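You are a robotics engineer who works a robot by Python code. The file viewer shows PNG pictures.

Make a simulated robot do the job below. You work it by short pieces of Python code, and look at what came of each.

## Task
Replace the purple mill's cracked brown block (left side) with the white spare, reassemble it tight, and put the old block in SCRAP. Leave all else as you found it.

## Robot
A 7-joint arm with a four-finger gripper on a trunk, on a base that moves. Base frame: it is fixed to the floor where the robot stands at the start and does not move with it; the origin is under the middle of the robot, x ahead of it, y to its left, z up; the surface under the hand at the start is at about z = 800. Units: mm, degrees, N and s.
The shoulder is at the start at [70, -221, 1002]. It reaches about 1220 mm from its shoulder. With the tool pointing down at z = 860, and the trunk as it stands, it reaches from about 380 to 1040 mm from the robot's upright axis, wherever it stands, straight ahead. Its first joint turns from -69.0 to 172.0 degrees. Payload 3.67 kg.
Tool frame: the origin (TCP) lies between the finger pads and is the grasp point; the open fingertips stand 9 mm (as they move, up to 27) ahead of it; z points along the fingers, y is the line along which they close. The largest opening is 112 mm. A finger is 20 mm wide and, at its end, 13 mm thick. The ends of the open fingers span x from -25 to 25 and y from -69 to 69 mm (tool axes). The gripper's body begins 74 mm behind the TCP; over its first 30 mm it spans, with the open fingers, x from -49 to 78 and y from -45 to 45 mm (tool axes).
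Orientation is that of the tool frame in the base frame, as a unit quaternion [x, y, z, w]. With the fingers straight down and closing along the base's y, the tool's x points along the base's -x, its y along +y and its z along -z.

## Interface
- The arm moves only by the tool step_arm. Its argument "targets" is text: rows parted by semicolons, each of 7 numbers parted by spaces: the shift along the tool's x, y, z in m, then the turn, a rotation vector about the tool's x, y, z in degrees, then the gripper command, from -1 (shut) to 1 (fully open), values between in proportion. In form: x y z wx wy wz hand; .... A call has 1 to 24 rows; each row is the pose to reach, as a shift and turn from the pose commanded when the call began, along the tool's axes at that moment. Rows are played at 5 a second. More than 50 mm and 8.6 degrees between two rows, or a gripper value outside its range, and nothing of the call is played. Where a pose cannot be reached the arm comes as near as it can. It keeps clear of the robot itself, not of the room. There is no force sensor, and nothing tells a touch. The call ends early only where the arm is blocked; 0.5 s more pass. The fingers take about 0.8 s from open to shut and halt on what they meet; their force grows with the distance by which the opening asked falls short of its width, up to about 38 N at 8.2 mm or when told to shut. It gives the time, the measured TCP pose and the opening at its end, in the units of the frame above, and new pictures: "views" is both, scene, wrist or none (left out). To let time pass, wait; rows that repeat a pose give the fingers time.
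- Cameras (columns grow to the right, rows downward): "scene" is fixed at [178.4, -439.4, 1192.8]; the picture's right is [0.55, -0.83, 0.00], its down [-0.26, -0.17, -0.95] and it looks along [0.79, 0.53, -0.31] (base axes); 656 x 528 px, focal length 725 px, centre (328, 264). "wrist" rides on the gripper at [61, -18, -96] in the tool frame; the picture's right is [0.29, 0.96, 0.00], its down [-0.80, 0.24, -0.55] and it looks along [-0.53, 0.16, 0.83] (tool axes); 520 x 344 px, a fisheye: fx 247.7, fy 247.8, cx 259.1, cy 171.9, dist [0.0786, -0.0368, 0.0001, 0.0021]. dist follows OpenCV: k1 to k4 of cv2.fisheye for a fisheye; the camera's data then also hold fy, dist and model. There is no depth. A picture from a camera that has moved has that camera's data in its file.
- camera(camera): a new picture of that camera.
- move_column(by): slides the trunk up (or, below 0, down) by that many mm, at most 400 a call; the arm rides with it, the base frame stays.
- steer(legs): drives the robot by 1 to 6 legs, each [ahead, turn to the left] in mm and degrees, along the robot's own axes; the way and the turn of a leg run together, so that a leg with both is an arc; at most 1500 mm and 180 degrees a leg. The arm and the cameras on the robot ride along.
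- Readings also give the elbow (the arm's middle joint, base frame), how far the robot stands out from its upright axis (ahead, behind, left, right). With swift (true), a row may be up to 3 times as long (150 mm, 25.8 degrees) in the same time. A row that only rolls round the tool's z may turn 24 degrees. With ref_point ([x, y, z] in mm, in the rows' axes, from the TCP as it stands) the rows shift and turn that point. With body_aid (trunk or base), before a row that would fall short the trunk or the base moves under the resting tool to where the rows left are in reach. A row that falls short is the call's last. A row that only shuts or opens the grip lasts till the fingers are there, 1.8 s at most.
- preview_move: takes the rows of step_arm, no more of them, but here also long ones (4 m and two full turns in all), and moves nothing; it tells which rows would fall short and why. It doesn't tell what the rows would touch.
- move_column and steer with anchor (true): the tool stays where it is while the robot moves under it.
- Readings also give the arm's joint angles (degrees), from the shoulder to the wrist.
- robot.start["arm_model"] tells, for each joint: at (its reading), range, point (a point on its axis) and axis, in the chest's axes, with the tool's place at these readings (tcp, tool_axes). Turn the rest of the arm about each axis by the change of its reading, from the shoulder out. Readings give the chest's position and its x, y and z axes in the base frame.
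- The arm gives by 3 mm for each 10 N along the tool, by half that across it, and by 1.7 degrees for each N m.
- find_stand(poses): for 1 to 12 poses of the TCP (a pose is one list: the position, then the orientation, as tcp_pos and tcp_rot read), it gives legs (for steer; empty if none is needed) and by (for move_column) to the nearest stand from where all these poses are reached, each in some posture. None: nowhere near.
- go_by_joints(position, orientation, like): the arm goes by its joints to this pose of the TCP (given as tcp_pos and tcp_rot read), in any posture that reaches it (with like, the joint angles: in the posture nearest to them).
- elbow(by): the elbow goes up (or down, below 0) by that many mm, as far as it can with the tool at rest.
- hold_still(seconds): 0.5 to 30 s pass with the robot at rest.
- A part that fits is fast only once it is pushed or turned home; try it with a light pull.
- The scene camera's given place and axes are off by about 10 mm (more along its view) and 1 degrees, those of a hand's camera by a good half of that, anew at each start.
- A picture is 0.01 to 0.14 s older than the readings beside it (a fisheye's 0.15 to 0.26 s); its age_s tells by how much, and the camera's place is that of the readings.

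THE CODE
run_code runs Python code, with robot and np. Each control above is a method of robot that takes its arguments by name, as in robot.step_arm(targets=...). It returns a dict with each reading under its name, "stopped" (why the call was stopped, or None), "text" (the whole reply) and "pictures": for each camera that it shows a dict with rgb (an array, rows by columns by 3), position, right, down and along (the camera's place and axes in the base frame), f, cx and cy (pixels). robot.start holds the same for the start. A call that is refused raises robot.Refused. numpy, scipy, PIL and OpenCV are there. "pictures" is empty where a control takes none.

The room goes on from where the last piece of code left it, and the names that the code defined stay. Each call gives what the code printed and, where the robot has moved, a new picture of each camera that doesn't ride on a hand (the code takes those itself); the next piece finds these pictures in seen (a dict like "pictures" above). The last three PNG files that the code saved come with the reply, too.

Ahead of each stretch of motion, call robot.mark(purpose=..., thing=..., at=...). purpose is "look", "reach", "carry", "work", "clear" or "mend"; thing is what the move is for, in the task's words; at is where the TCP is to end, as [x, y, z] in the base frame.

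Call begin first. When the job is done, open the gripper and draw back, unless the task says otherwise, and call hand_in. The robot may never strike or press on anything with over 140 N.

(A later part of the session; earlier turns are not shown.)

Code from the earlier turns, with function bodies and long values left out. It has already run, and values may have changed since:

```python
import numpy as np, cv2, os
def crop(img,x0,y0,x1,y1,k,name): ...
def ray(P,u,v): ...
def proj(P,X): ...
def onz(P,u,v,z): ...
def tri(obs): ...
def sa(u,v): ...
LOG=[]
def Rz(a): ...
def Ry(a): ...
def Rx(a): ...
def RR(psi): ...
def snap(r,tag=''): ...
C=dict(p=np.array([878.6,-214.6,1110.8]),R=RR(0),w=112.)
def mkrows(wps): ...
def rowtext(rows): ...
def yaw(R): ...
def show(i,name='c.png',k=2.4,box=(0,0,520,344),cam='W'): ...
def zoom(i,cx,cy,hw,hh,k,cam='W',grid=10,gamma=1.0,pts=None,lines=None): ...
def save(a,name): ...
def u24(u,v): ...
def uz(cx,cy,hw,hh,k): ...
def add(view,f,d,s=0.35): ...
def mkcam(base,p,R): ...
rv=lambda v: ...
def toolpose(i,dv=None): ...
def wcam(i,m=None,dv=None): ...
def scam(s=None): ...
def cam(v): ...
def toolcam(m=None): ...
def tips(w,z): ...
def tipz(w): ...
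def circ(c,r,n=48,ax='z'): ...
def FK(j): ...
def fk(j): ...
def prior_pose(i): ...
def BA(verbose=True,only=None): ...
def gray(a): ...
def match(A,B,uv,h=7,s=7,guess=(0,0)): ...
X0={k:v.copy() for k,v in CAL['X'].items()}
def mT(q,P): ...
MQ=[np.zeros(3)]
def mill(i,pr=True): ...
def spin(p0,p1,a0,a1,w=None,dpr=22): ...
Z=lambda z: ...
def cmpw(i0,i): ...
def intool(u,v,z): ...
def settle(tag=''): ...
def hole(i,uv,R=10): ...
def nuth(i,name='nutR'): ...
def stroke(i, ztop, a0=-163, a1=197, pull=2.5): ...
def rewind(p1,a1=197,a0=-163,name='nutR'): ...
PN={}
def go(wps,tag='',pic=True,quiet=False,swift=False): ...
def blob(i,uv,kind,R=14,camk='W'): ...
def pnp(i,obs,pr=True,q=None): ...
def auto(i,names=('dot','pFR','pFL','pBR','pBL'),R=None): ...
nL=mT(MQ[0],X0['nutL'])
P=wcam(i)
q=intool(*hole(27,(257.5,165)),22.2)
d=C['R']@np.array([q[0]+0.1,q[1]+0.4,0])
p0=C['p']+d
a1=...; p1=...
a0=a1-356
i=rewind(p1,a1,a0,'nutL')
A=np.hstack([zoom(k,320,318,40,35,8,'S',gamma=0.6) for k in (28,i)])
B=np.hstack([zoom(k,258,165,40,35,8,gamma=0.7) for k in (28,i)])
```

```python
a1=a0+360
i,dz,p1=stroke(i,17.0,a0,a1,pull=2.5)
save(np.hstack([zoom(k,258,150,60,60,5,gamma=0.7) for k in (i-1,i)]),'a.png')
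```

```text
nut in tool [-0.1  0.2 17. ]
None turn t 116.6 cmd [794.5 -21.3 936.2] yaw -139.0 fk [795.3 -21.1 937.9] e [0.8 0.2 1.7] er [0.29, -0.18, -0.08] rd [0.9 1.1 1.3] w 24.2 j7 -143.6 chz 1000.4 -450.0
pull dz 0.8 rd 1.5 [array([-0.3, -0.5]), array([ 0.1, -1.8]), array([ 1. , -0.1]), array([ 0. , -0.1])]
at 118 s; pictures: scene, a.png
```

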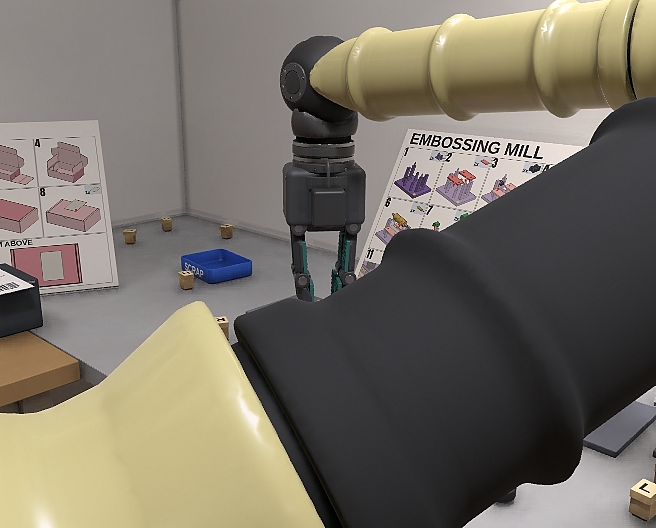

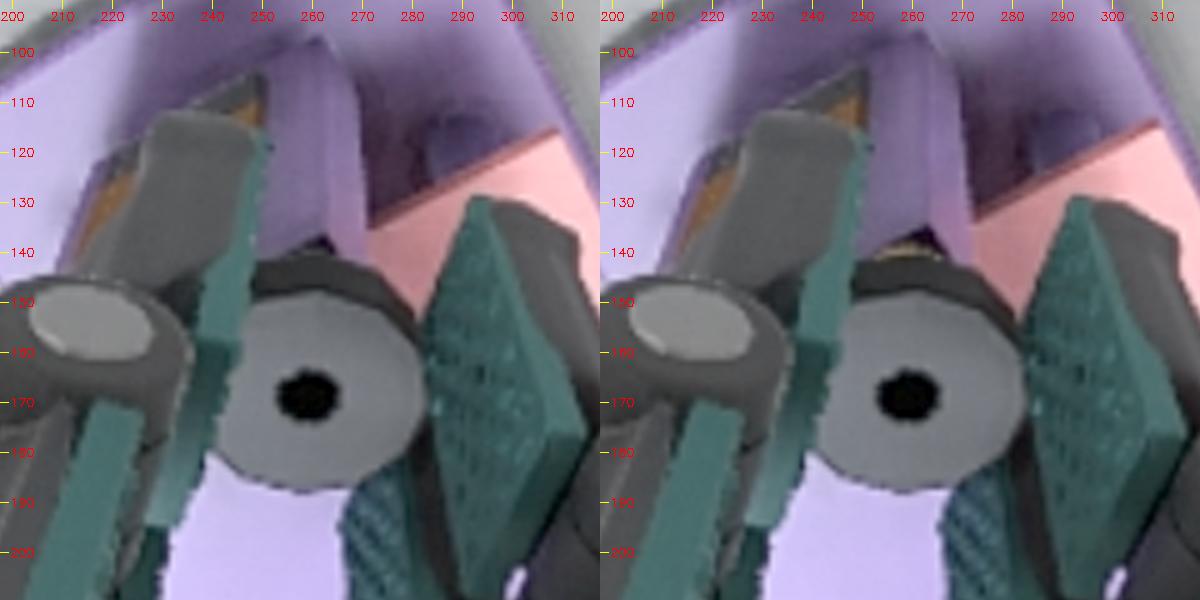

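```python
robot.mark(purpose='carry',thing="the purple mill's left nut",at=[725,75,830])
i0=i
i=go([(C['p']+Z(4),None,None,2)],'lift4')
save(np.hstack([zoom(k,258,150,60,60,5,gamma=0.7) for k in (i0,i)]),'a.png')
```

```text
39 lift4 t 119.4 cmd [794.5 -21.3 942.7] yaw -139.0 fk [794.8 -20.7 942.6] e [ 0.3  0.6 -0.1] er [-0.09, 0.19, 0.01] rd [ 1.   1.4 -0.5] w 24.2 j7 -143.9 chz 1000.5 -450.0
at 119 s; pictures: scene, a.png
```

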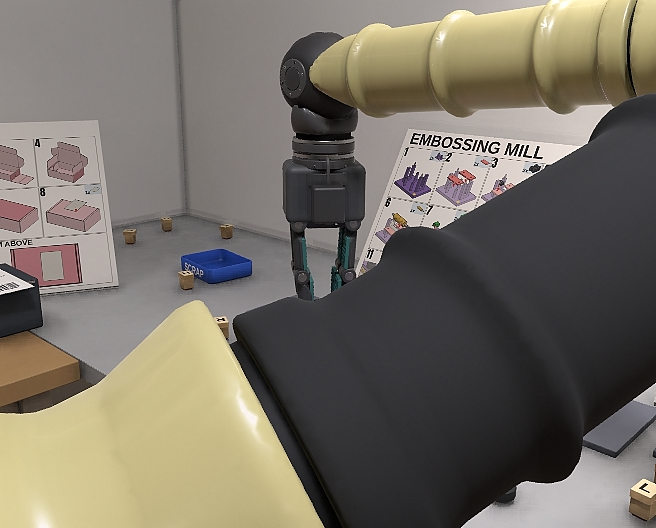

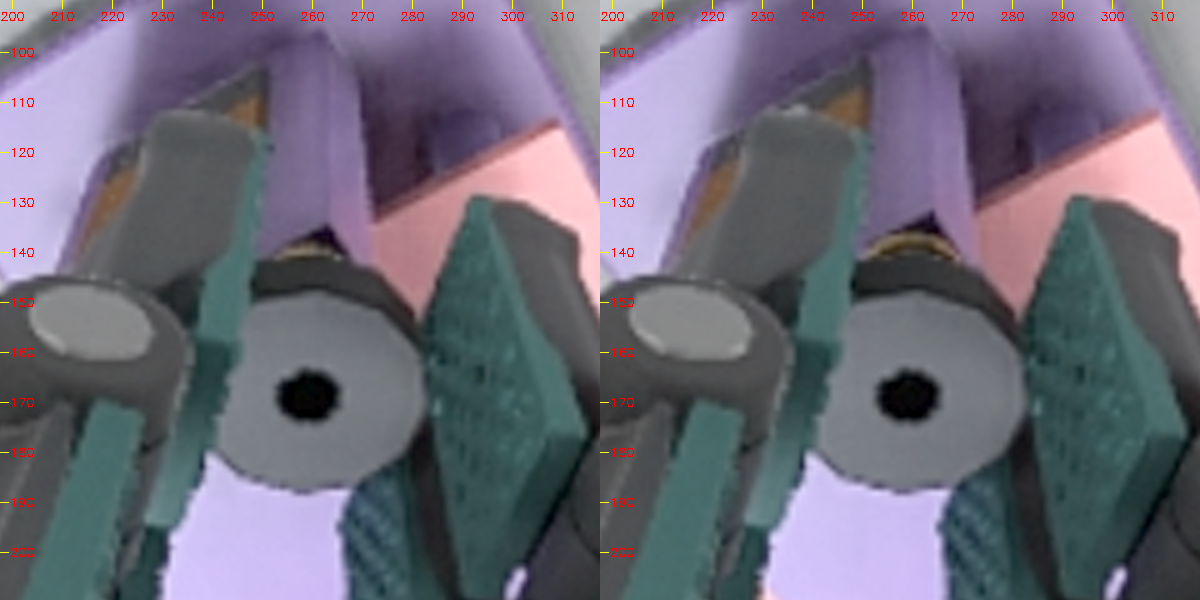

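```python
i=go([([794.5,-21.3,962],None,None,7),([770,20,965],130,None,25,16),([735,70,940],30,None,25,16),([725,80,860],-50,None,20,16),([725,80,835],None,None,10),([725,80,828],None,None,3)],'nutL down',swift=True)
show(i,'a.png'); mill(i)
```

```text
40 nutL down t 126.0 cmd [725.  80. 828.] yaw -50.0 fk [724.9  80.6 828.6] e [-0.1  0.6  0.6] er [-0.02, 0.17, 0.27] rd [0.  0.9 0.5] w 24.2 j7 103.1 chz 1002.0 -450.0
mill [1.53, -1.77, -0.18] n 10 rms 0.15
at 126 s; pictures: scene, a.png
```

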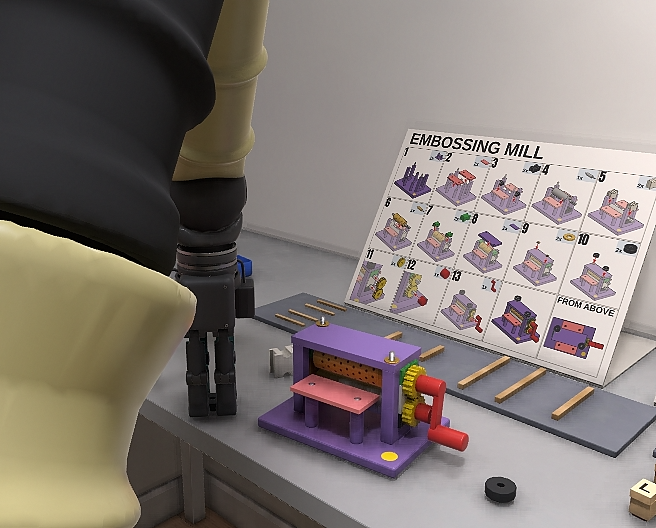

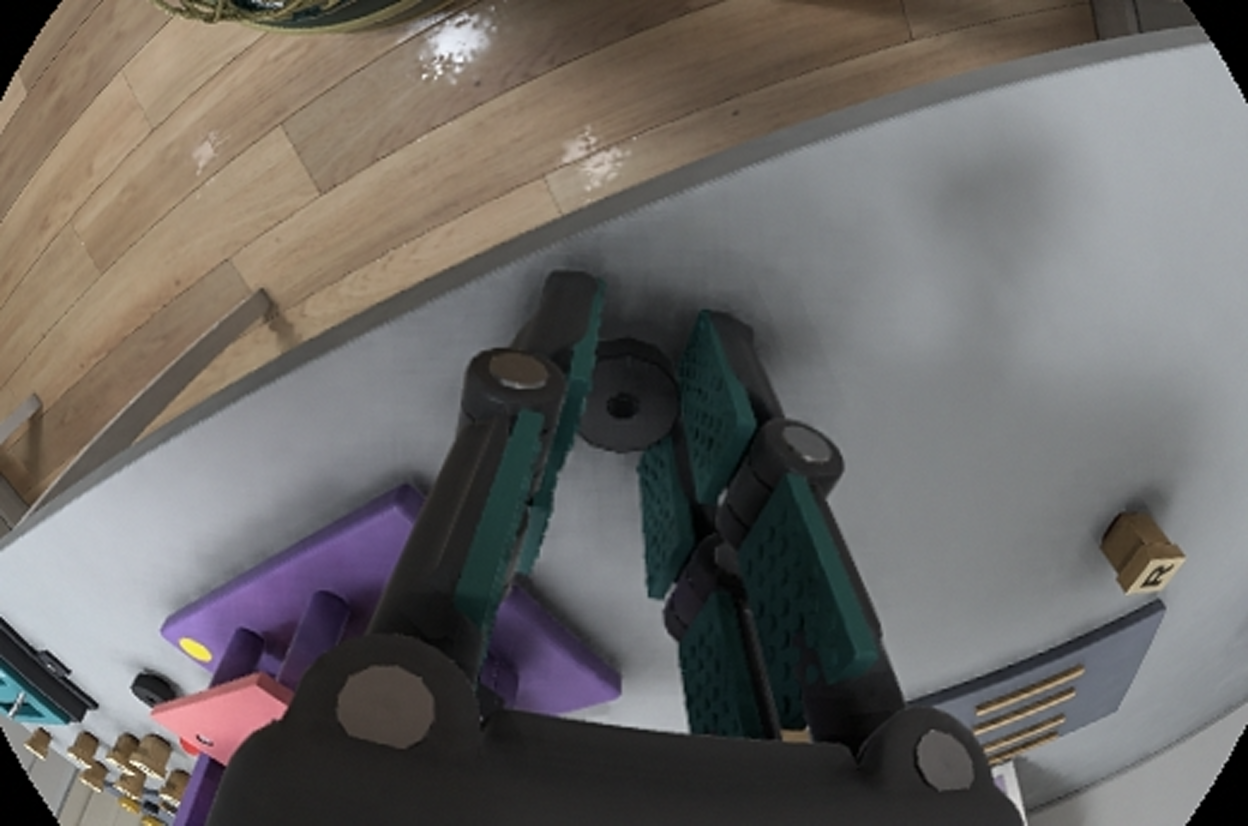

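```python
robot.mark(purpose='clear',thing="the purple mill's left nut",at=[725,80,900])
i=go([([725,80,827.5],None,26,2),(None,None,40,2)],'nutL left')
PN['L']=dict(cmd=C['p'].copy(),view=i); print(intool(*hole(i,(258,169)),17))
robot.mark(purpose='reach',thing="the purple mill's top plate",at=[775,-75,919])
i=go([([725,80,870],None,None,14),([735,65,945],-62,55,28),([765,10,965],-85,70,28)],'left side')
show(i,'a.png'); save(zoom(i,260,190,90,80,7,gamma=0.8),'b.png')
```

```text
41 nutL left t 127.2 cmd [725.   80.  827.5] yaw -50.0 fk [724.9  80.3 827.1] e [-0.1  0.3 -0.4] er [-0.04, 0.25, 0.06] rd [1.4 1.1 0.2] w 39.6 j7 103.2 chz 1002.0 -450.0
[ 0.9  0.  17. ]
42 left side t 130.2 cmd [765.  10. 965.] yaw -85.0 fk [765.3  10.4 963.7] e [ 0.3  0.4 -1.3] er [0.11, 0.02, 0.06] rd [-0.6  2.1 -0.5] w 70.3 j7 119.5 chz 1002.1 -450.0
at 130 s; pictures: scene, a.png, b.png
```

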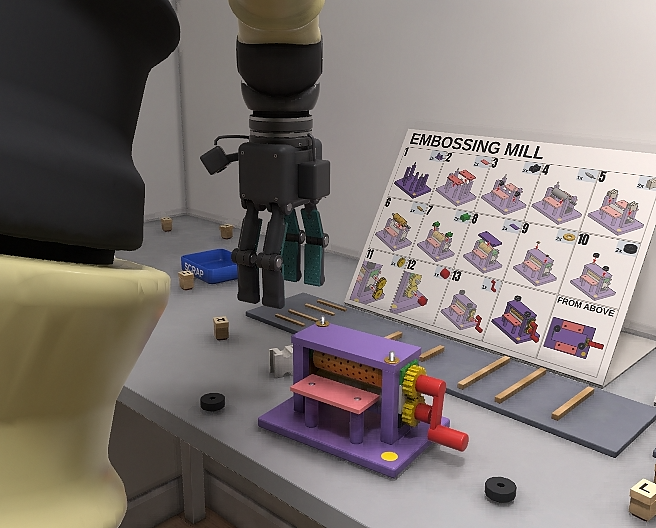

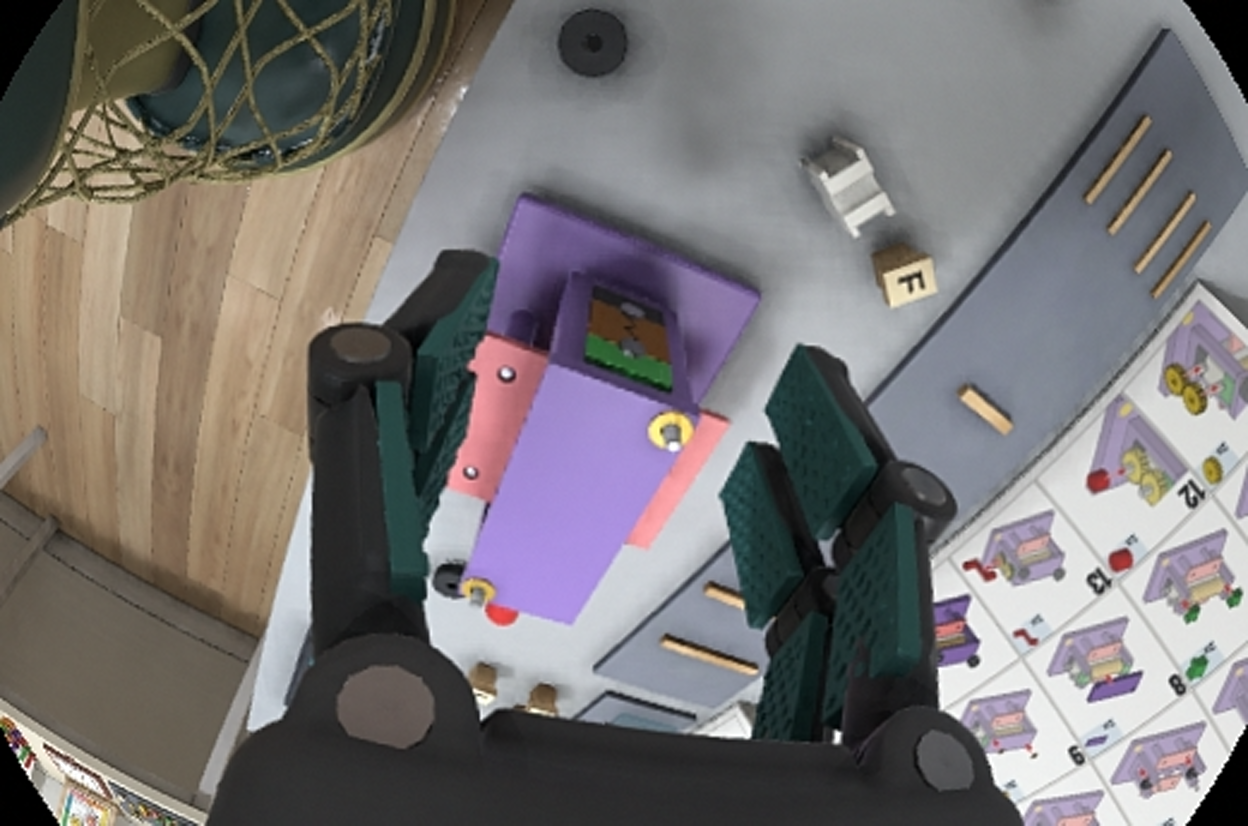

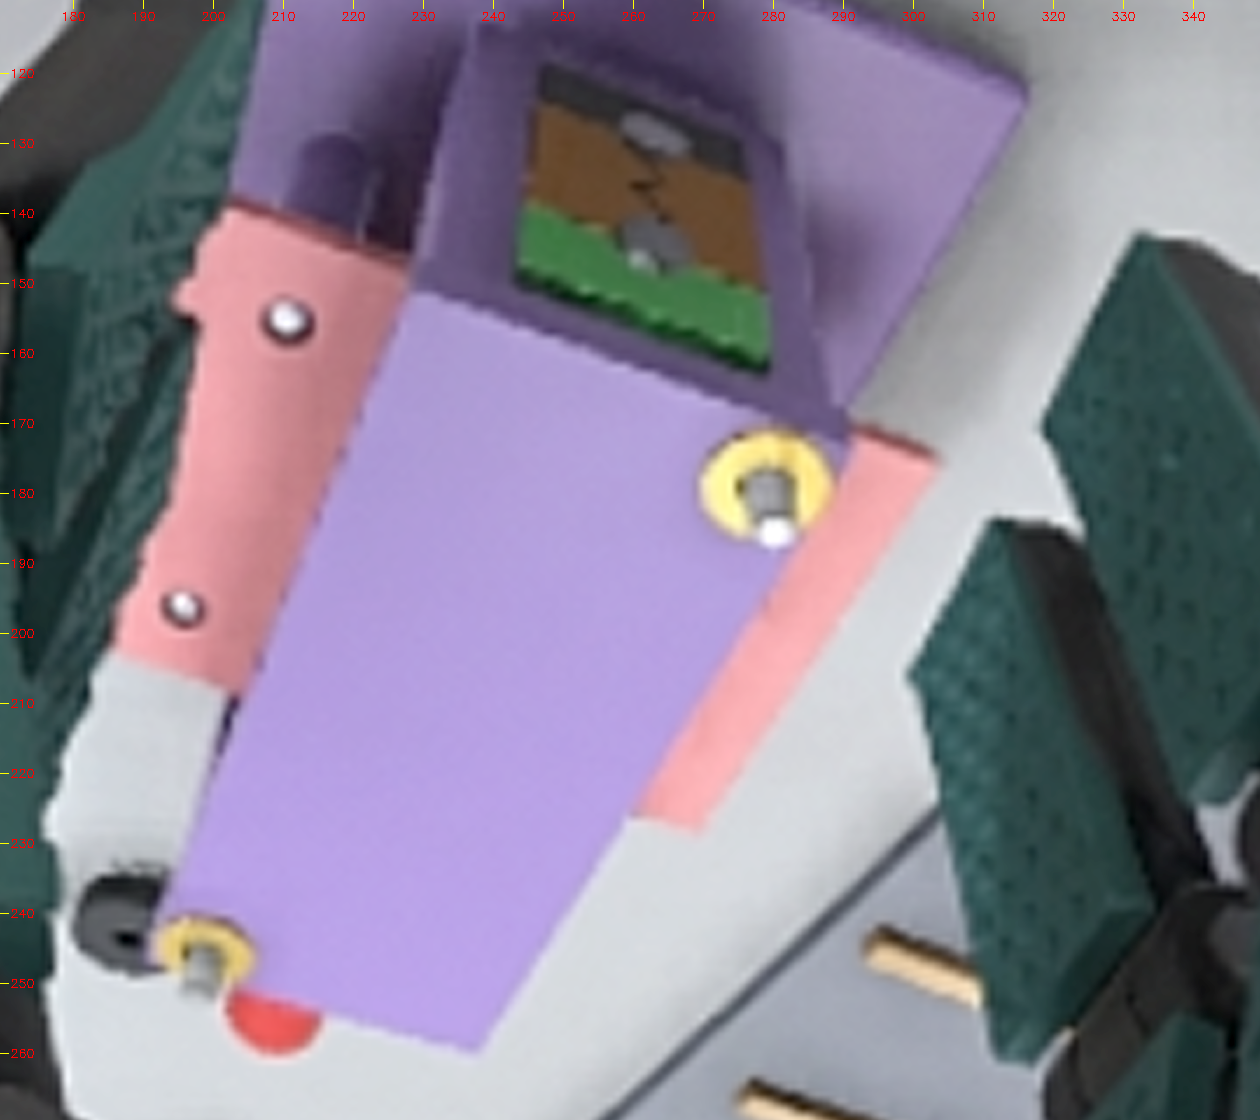

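```python
mill(42); f=uz(260,190,90,80,7)
ob=dict(pFL=f(287,321),pFR=f(183,607),tBLo=f(941,462),tBRo=f(703,834))
dv=pnp(42,ob); P=wcam(42,dv=dv)
cs=np.array([onz(P,*f(*p),900.4) for p in [(411,291),(853,414),(478,1053),(143,958)]]); print(cs,cs.mean(0))
d=cs[0]+cs[1]-cs[2]-cs[3]; print('yaw',np.degrees(np.arctan2(-d[0],d[1])),'len',np.linalg.norm(d)/2,'wid',np.linalg.norm(cs[1]-cs[0]),np.linalg.norm(cs[2]-cs[3]))
print('washers',onz(P,*f(767,485),902),onz(P,*f(206,950),902),'studs',mT(MQ[0],X0['nutL']),mT(MQ[0],X0['nutR']))
for z in (909,911,913): print(z,onz(P,*f(774,531),z))
save(zoom(42,365,385,115,90,6,'S',gamma=0.8),'a.png')
save(zoom(42,360,90,45,45,12,gamma=1.3),'b.png')
```

```text
mill [1.56, -1.78, -0.22] n 10 rms 0.16
42 dv [0.88, -1.15, 0.84, 0.08, -0.03, -0.11] tool [766.2   9.2 964.6] res [-0.2, -0.3, 0.2, 0.0, 0.4, 0.7, -0.3, -0.5]
[[ 749.9  -13.1  900.4]
 [ 801.1   -9.9  900.4]
 [ 799.5 -138.6  900.4]
 [ 745.5 -136.7  900.4]] [774.  -74.6 900.4]
yaw -1.3718976868864037 len 126.19978195346248 wid 51.28467642036288 53.98351423422435
washers [795.5 -21.5 902. ] [ 753.9 -128.6  902. ] studs [795.6 -21.4 915. ] [ 754.9 -129.2  915.1]
909 [796.3 -22.5 909. ]
911 [795.6 -21.2 911. ]
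913 [794.8 -19.9 913. ]
at 130 s; pictures: a.png, b.png
```

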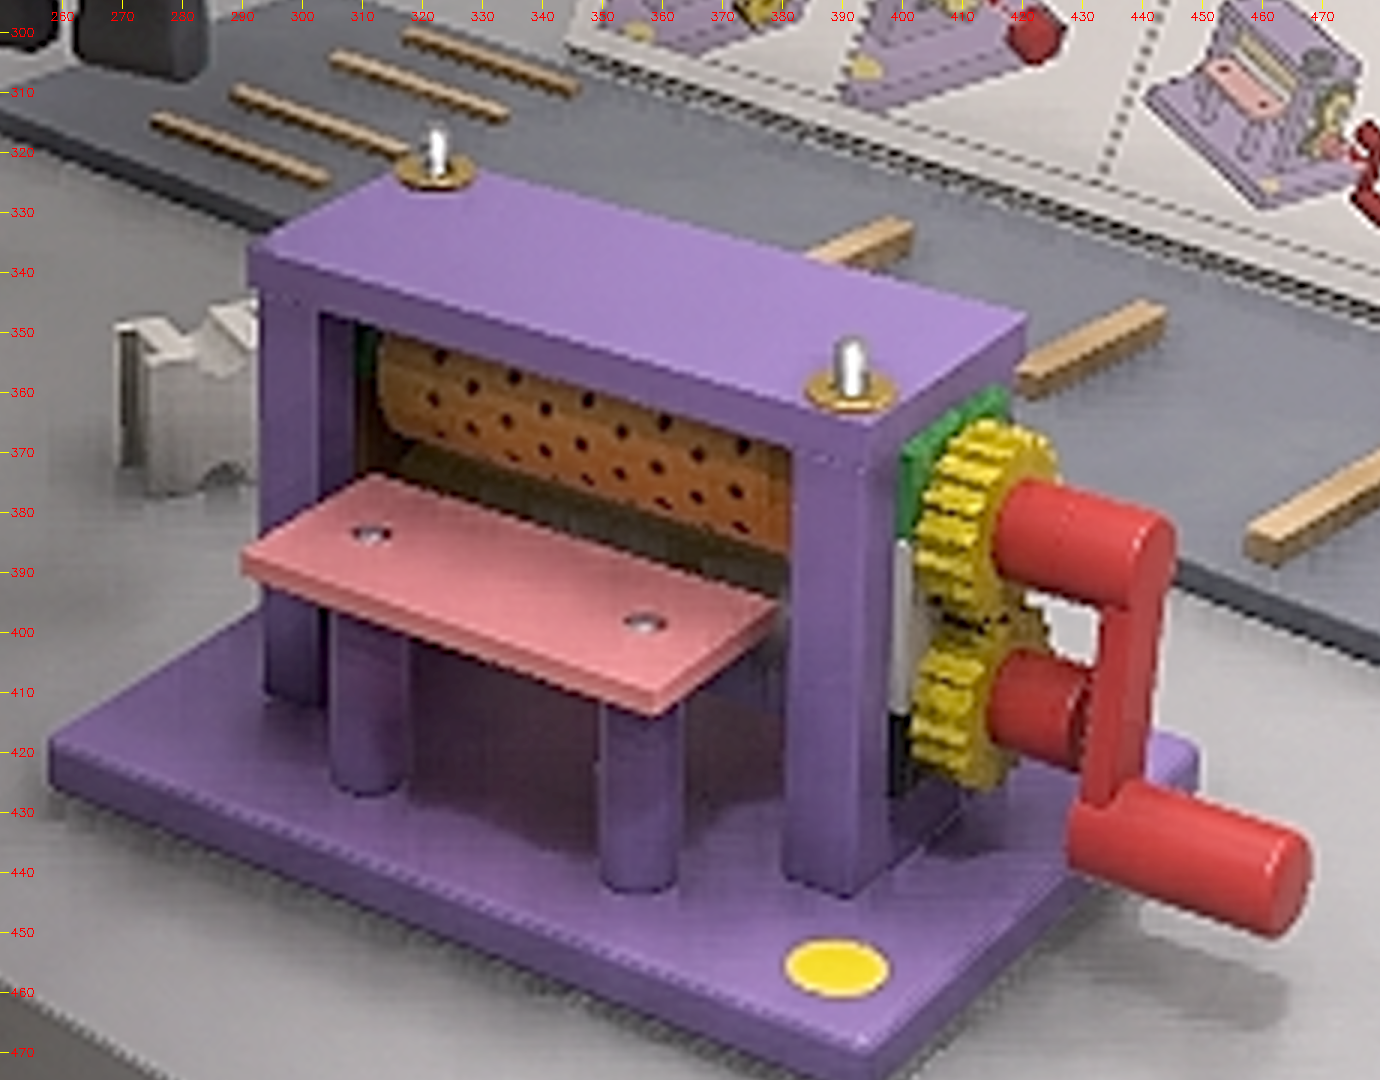

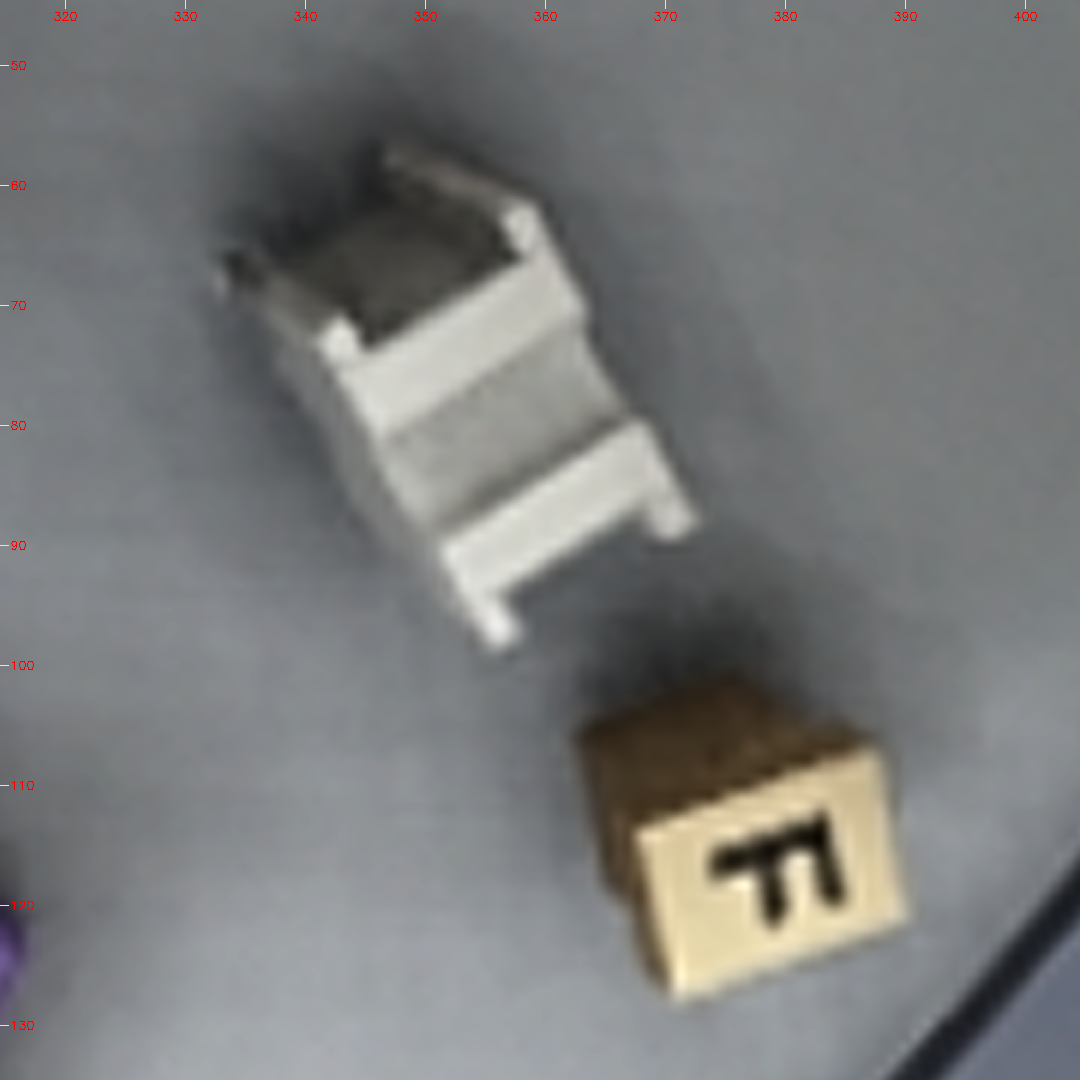

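```python
i=go([([774.5,-70,952],-91.4,70,28),([774.5,-75,935],None,None,12),([774.5,-75,917.5],None,66,7)],'plate pre')
mill(i)
ob=auto(i,('pFL','pBL','pFR','pBR')); print(ob)
P=wcam(i)
def plate_outline(c,yw,z=900.4,n=12):
    k=np.array([[-26.3,-62.8],[-26.3,62.8],[26.3,62.8],[26.3,-62.8],[-26.3,-62.8]])
    L=np.vstack([np.linspace(k[j],k[j+1],n) for j in range(4)]); L=np.c_[L,np.zeros(len(L))]
    return L@Rz(yw).T+np.array([c[0],c[1],z])
save(zoom(i,260,130,140,130,4.5,lines=[proj(P,plate_outline((775,-75),-1.4))],gamma=0.8),'a.png')
save(zoom(i,365,385,115,90,5,'S',gamma=0.8),'b.png')
```

```text
43 plate pre t 132.6 cmd [774.5 -75.  917.5] yaw -91.4 fk [775.6 -75.1 916.9] e [ 1.1 -0.1 -0.6] er [0.15, -0.09, -0.02] rd [ 1.9 -0.2 -0.5] w 66.4 j7 119.5 chz 1002.7 -450.0
mill [1.64, -1.82, -0.29] n 10 rms 0.24
{'pFL': array([215.1,  84.8])}
at 133 s; pictures: scene, a.png, b.png
```

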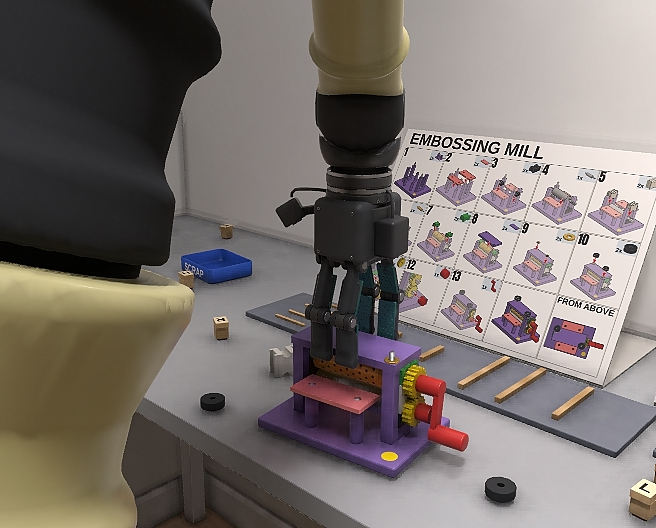

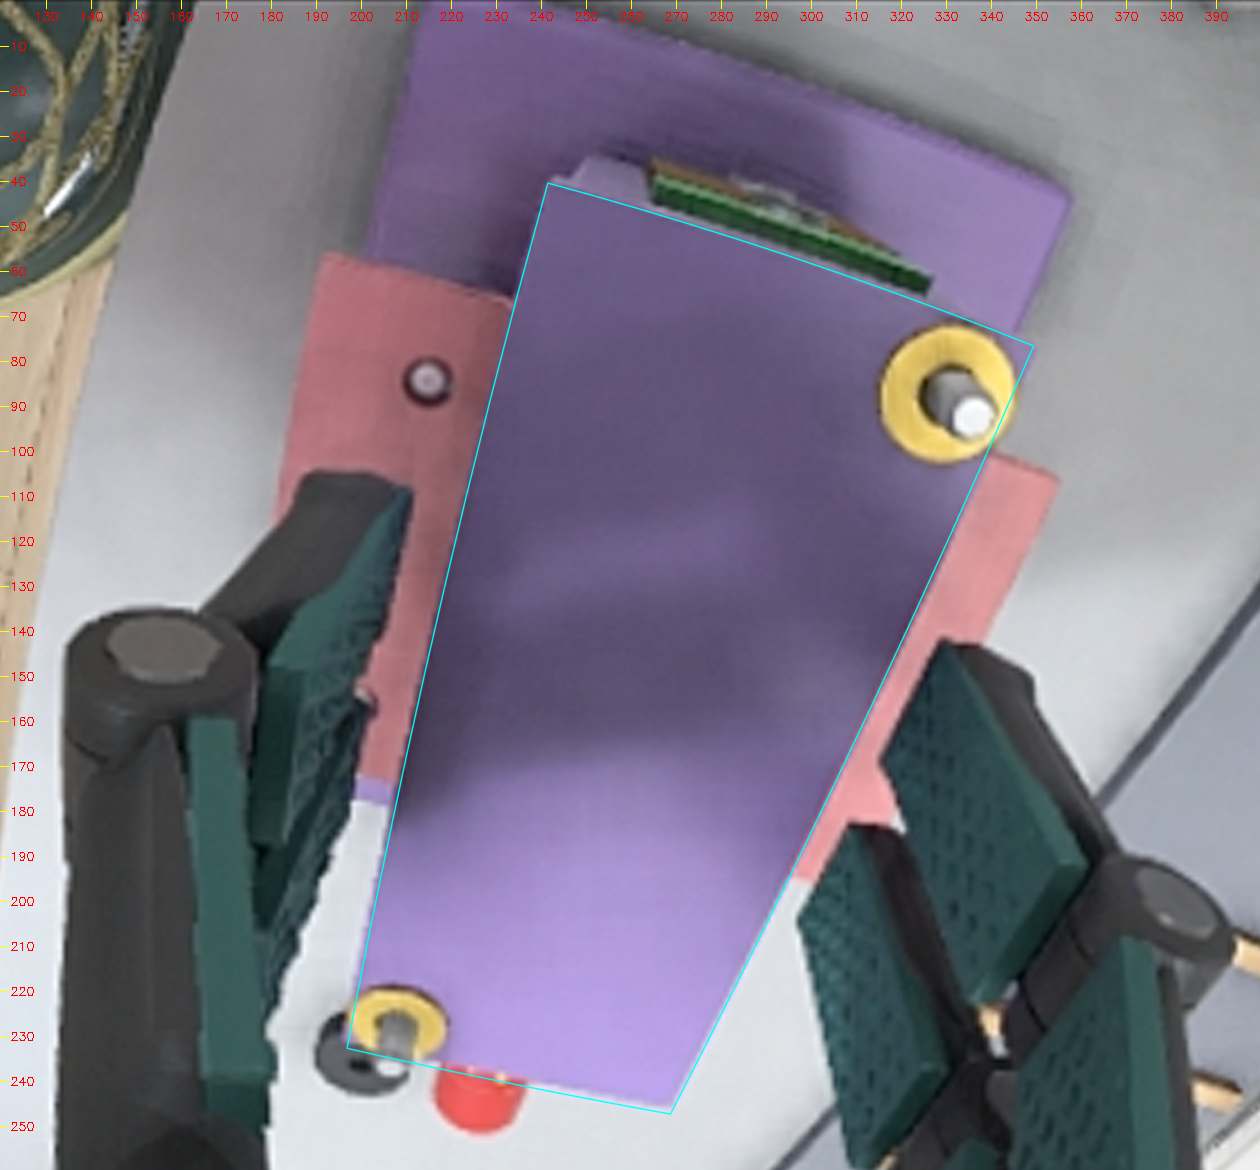

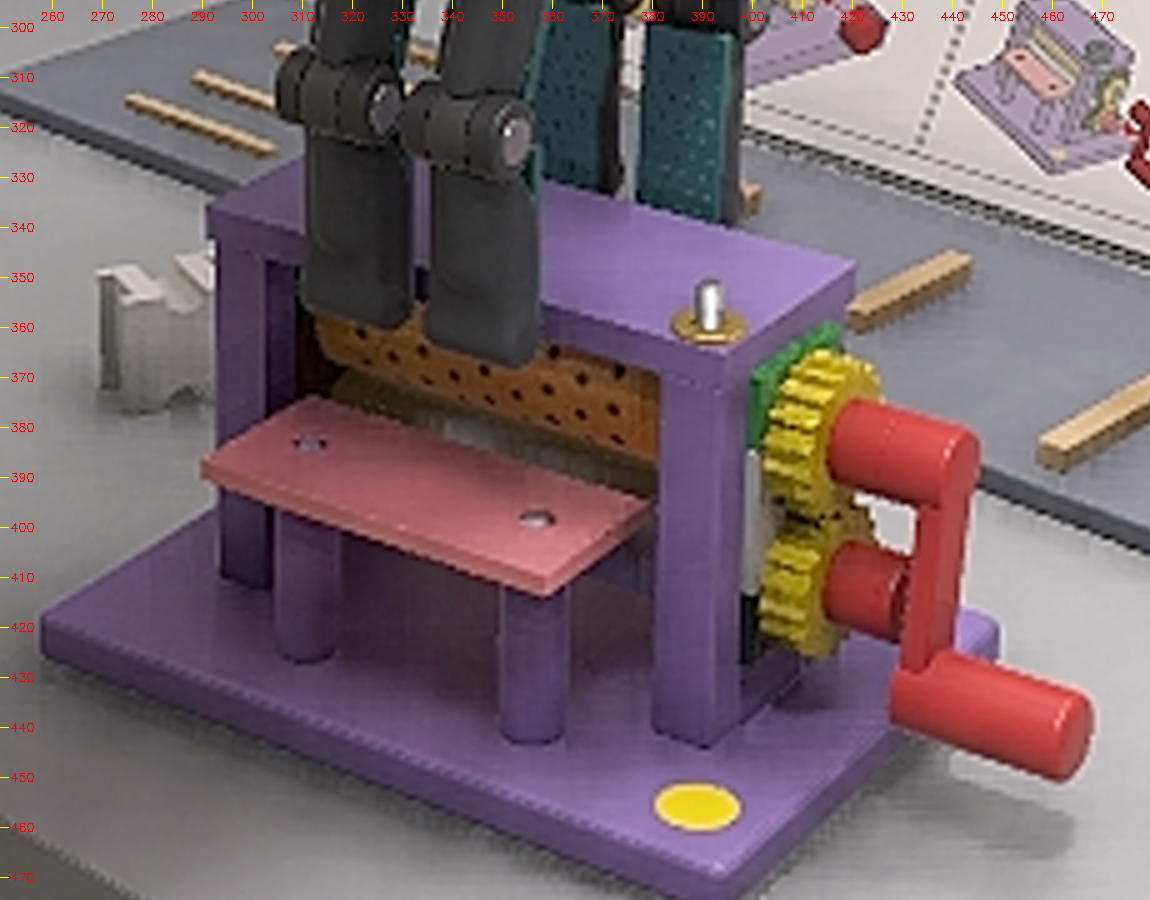

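```python
i=go([(None,None,54,5),(None,None,40,5)],'plate grip'); PL=dict(grip=i,cmd=C['p'].copy(),R=C['R'].copy())
robot.mark(purpose='carry',thing="the purple mill's top plate with its washers",at=[774.5,-75,945])
i=go([(C['p']+Z(4),None,None,2),(C['p']+Z(26),None,None,3.2)],'plate up'); PL['up']=i; mill(i)
save(np.hstack([zoom(k,270,140,95,125,3.6,gamma=0.8) for k in (PL['grip'],i)]),'a.png')
save(zoom(i,365,370,115,90,5.5,'S',gamma=0.8),'b.png')
```

```text
44 plate grip t 134.0 cmd [774.5 -75.  917.5] yaw -91.4 fk [775.9 -76.2 917. ] e [ 1.4 -1.2 -0.5] er [0.21, -0.09, -0.05] rd [ 1.8 -0.9 -0.3] w 53.8 j7 119.4 chz 1002.7 -450.0
45 plate up t 136.8 cmd [774.5 -75.  943.5] yaw -91.4 fk [775.9 -74.9 943.2] e [ 1.4  0.1 -0.3] er [0.27, -0.1, -0.05] rd [2.1 0.5 0.8] w 53.8 j7 118.8 chz 1002.7 -450.0
mill [1.52, -1.83, -0.26] n 10 rms 0.22
at 137 s; pictures: scene, a.png, b.png
```

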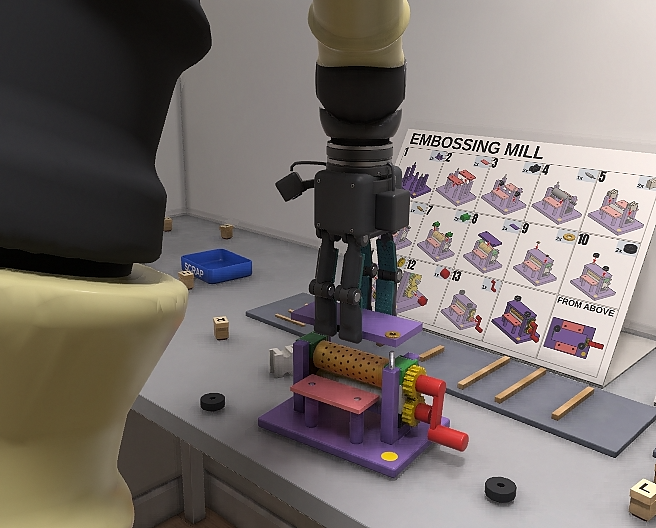

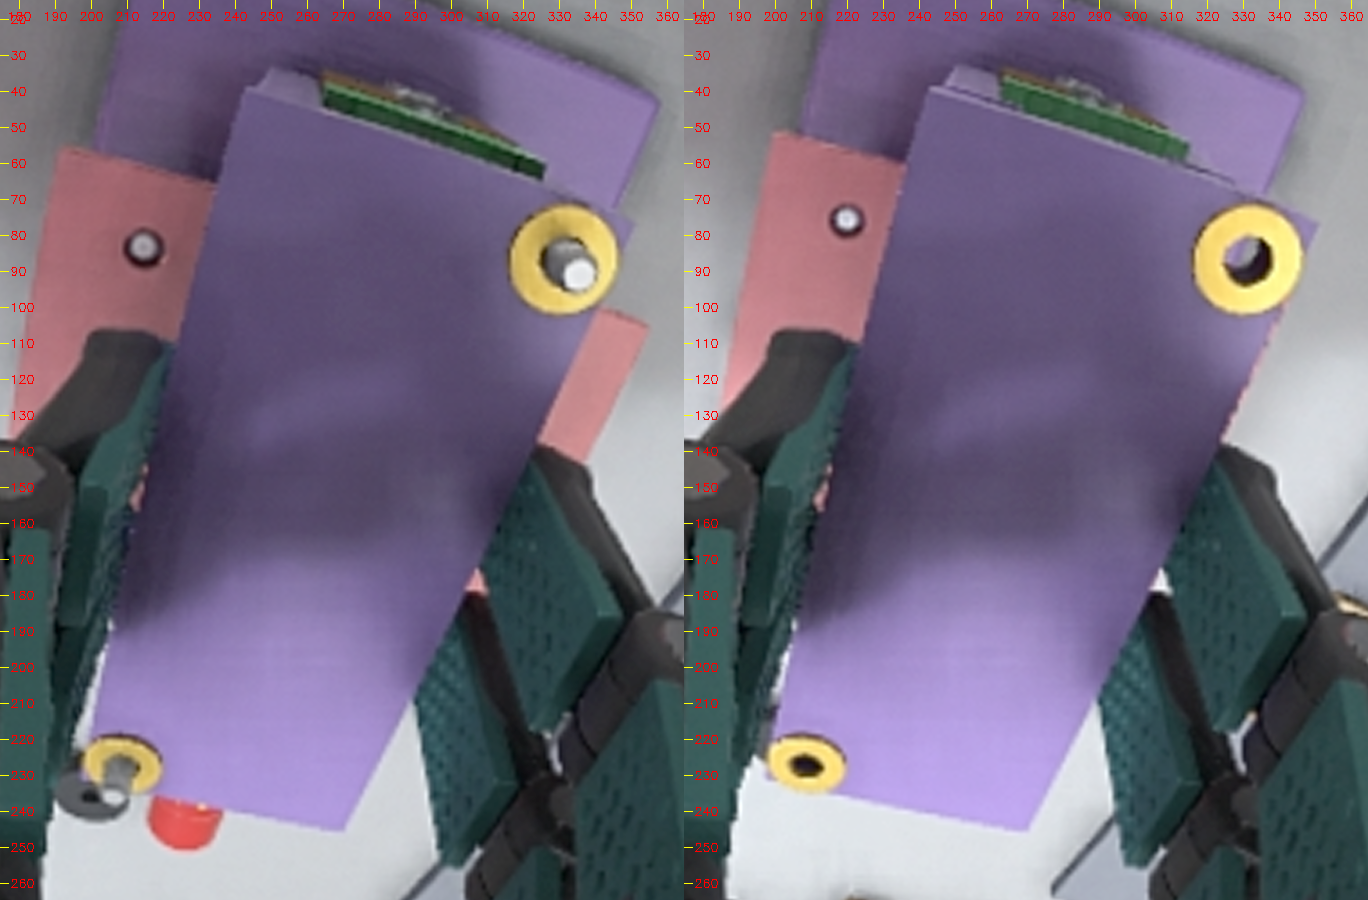

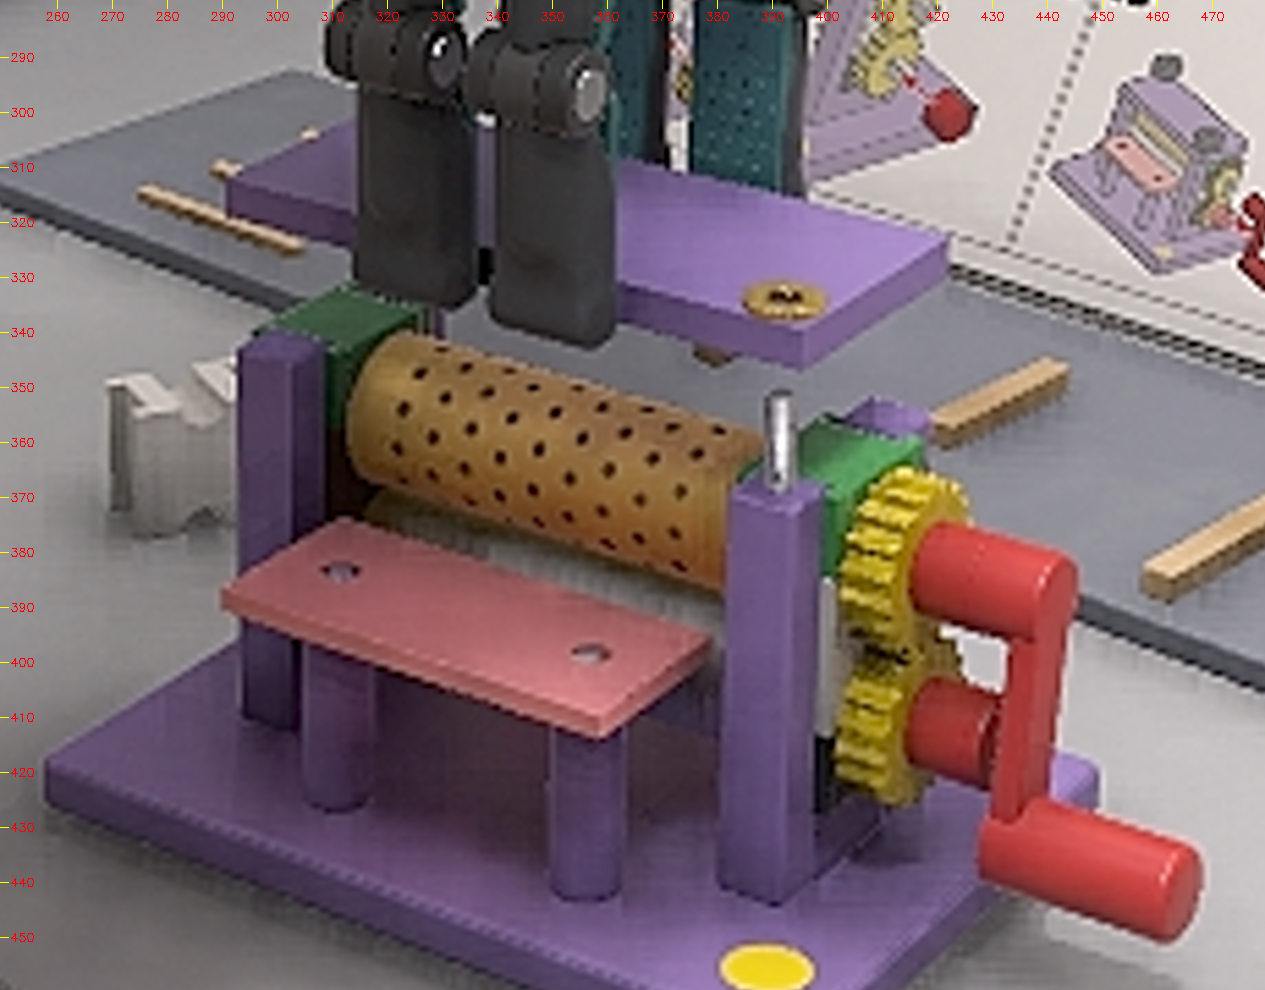

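```python
for n in ('s1a','s1b','s2a','s2b','l1a','l2a','l3a'): print(n,X0[n])
c=np.mean([X0[n] for n in ('s1a','s1b','s2a','s2b')],0); print(c)
def smooth(pts,vmax=22,acc=6):
    # pts: list of (pos,yaw); rounded polyline sampled with eased speed; returns one-row waypoints
    P=np.array([np.r_[C['p'],0]]+[np.r_[p,0] for p,_ in pts],float)
    y0=yaw(C['R']); ys=[y0+360*round((pts[0][1]-y0)/360)]+[y for _,y in pts]; P[:,3]=np.array(ys)*2.6
    s=np.r_[0,np.cumsum(np.linalg.norm(np.diff(P,axis=0),axis=1))]; n=max(int(s[-1]),2); t=np.linspace(0,s[-1],n+1)
    Q=np.stack([np.interp(t,s,P[:,k]) for k in range(4)],1)
    h=min(14,n//2); 
    Qp=np.vstack([2*Q[0]-Q[h:0:-1],Q,2*Q[-1]-Q[-2:-h-2:-1]]); Q=np.stack([np.convolve(Qp[:,k],np.ones(2*h+1)/(2*h+1),'valid') for k in range(4)],1)
    s2=np.r_[0,np.cumsum(np.linalg.norm(np.diff(Q,axis=0),axis=1))]; Lg=s2[-1]
    m=2
    while True:
        v=np.minimum(np.minimum(acc*np.arange(1,m+1),acc*np.arange(m,0,-1)),vmax)
        if v.sum()>=Lg: break
        m+=1
    d=np.cumsum(v)*Lg/v.sum()
    return [(np.array([np.interp(x,s2,Q[:,k]) for k in range(3)]),float(np.interp(x,s2,Q[:,3])/2.6),None,60,30) for x in d]
robot.mark(purpose='carry',thing="the purple mill's top plate with its washers",at=[c[0],c[1],838])
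i=go(smooth([([790,-72,950],-92),([900,-50,945],-97),([c[0],c[1],890],-99.5),([c[0],c[1],846],-99.5)]),'plate over rails')
show(i,'a.png'); save(zoom(i,365,350,115,90,5.5,'S',gamma=0.8),'b.png')
```

```text
s1a [968.7   5.4 811.8]
s1b [1017.1   -2.8  811.8]
s2a [956.8 -63.5 811.8]
s2b [1004.5  -71.5  812.3]
l1a [ 912.6 -136.7  812. ]
l2a [ 903.8 -185.7  812.5]
l3a [ 901.4 -251.1  812.7]
[986.8 -33.1 811.9]
46 plate over rails t 140.8 cmd [986.8 -33.1 846. ] yaw -99.5 fk [986.8 -33.  845.4] e [ 0.1  0.1 -0.6] er [-0.14, -0.01, 0.17] rd [ 1.6 -0.1 -1.5] w 53.8 j7 122.0 chz 1000.7 -450.0
at 141 s; pictures: scene, a.png, b.png
```

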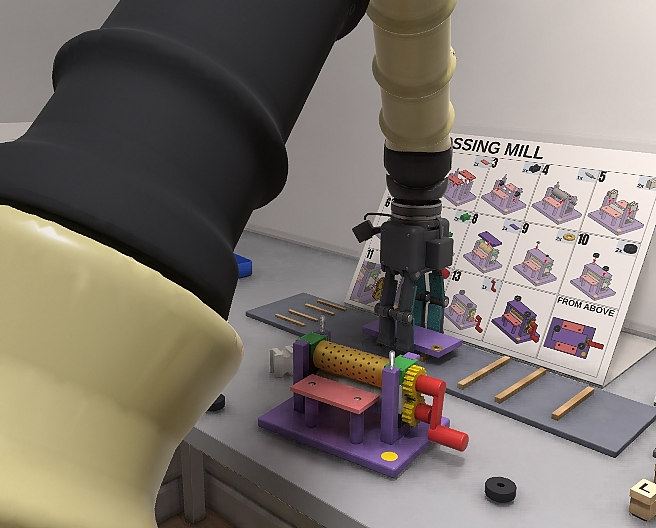

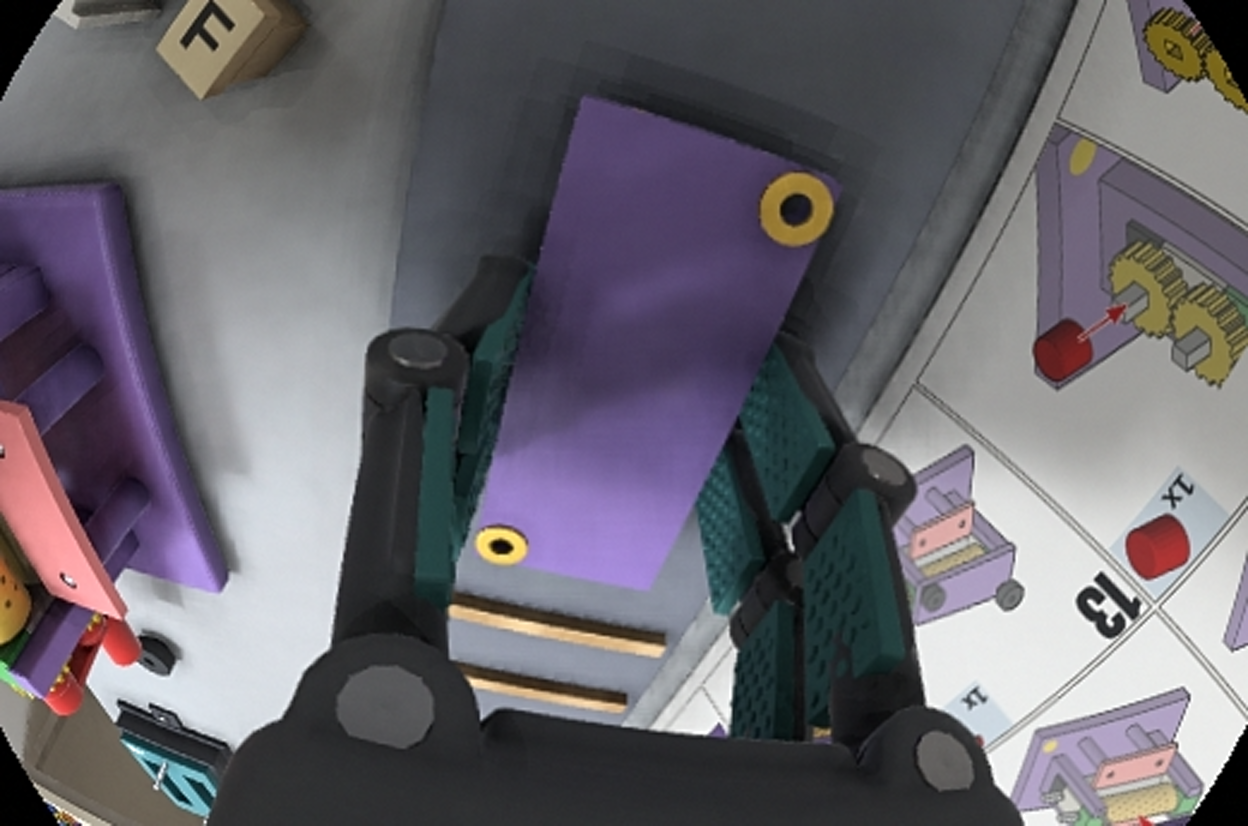

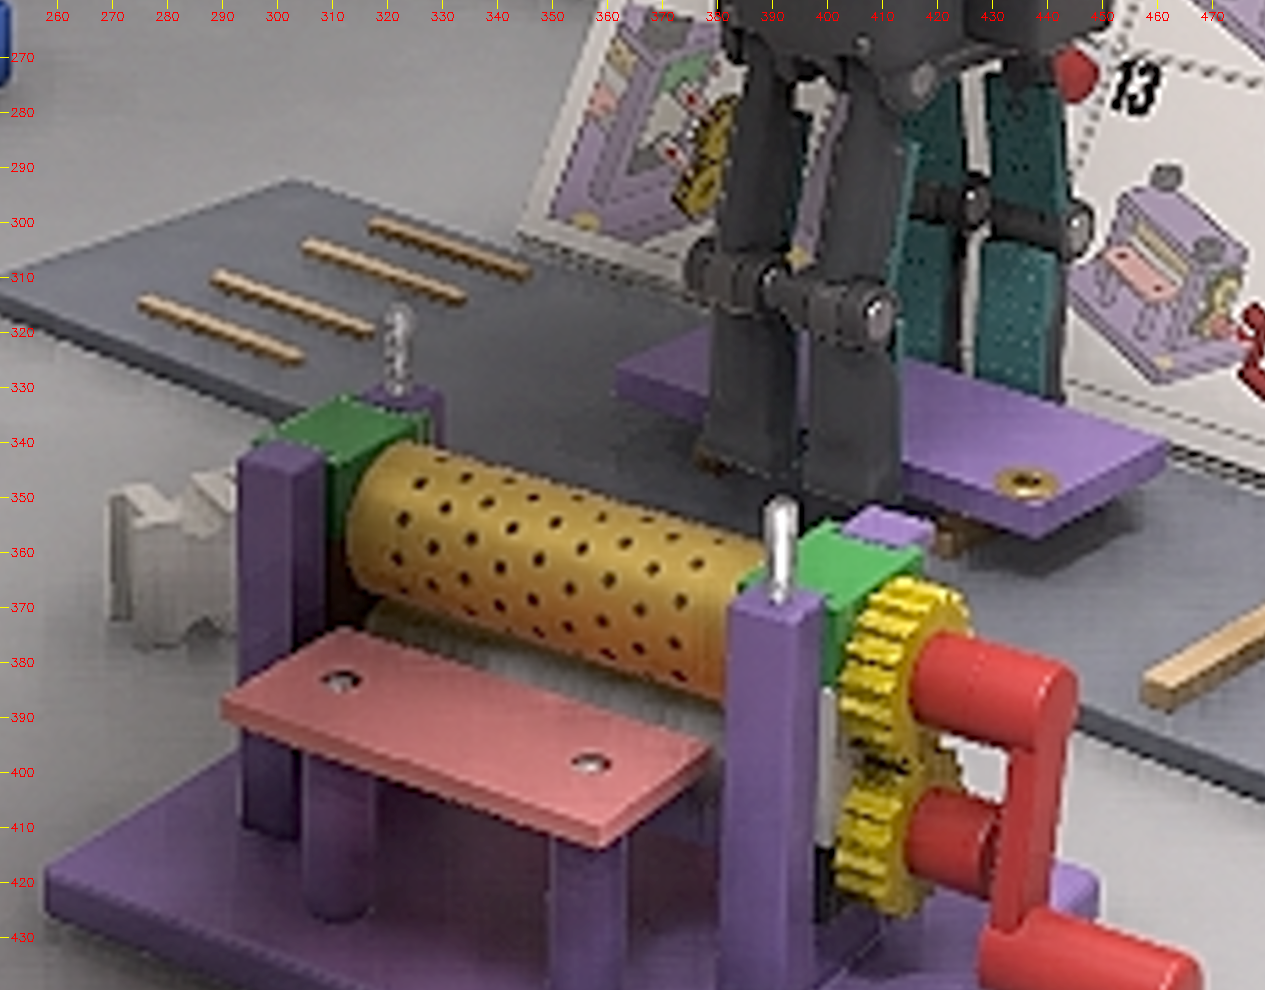

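```python
robot.mark(purpose='carry',thing="the purple mill's top plate with its washers",at=[c[0],c[1],836])
i=go([([c[0],c[1],840],None,None,3),([c[0],c[1],835.5],None,None,1.5)],'plate touch')
a=gray(LOG[46]['S']['rgb']);b=gray(LOG[i]['S']['rgb'])
print([match(a,b,uv,h=5,s=10) for uv in [(436,347),(409,317),(445,300),(459,343)]], proj(scam(),[980,-90,830])-proj(scam(),[980,-90,840]))
a=gray(LOG[45]['W']['rgb']);b=gray(LOG[i]['W']['rgb'])
print([match(a,b,uv,h=12,s=4) for uv in [(331,86),(208,227),(269,243)]])
save(zoom(i,410,340,65,45,9,'S',gamma=0.7),'b.png')
```

```text
47 plate touch t 142.3 cmd [986.8 -33.1 835.5] yaw -99.5 fk [988.  -33.5 837.8] e [ 1.3 -0.4  2.3] er [0.2, -0.04, 0.26] rd [1.4 0.7 3.4] w 53.8 j7 121.7 chz 1000.9 -450.0
[(array([0.2, 5.1]), np.float32(0.94503546)), (array([0.4, 5. ]), np.float32(0.8841103)), (array([0.1, 4.8]), np.float32(0.9248818)), (array([-2.1,  6.2]), np.float32(0.80226034))] [-0.4  7.3]
[(array([-0.4, -0.6]), np.float32(0.86552465)), (array([-0.2, -0.1]), np.float32(0.80809927)), (None, 0)]
at 142 s; pictures: scene, b.png
```

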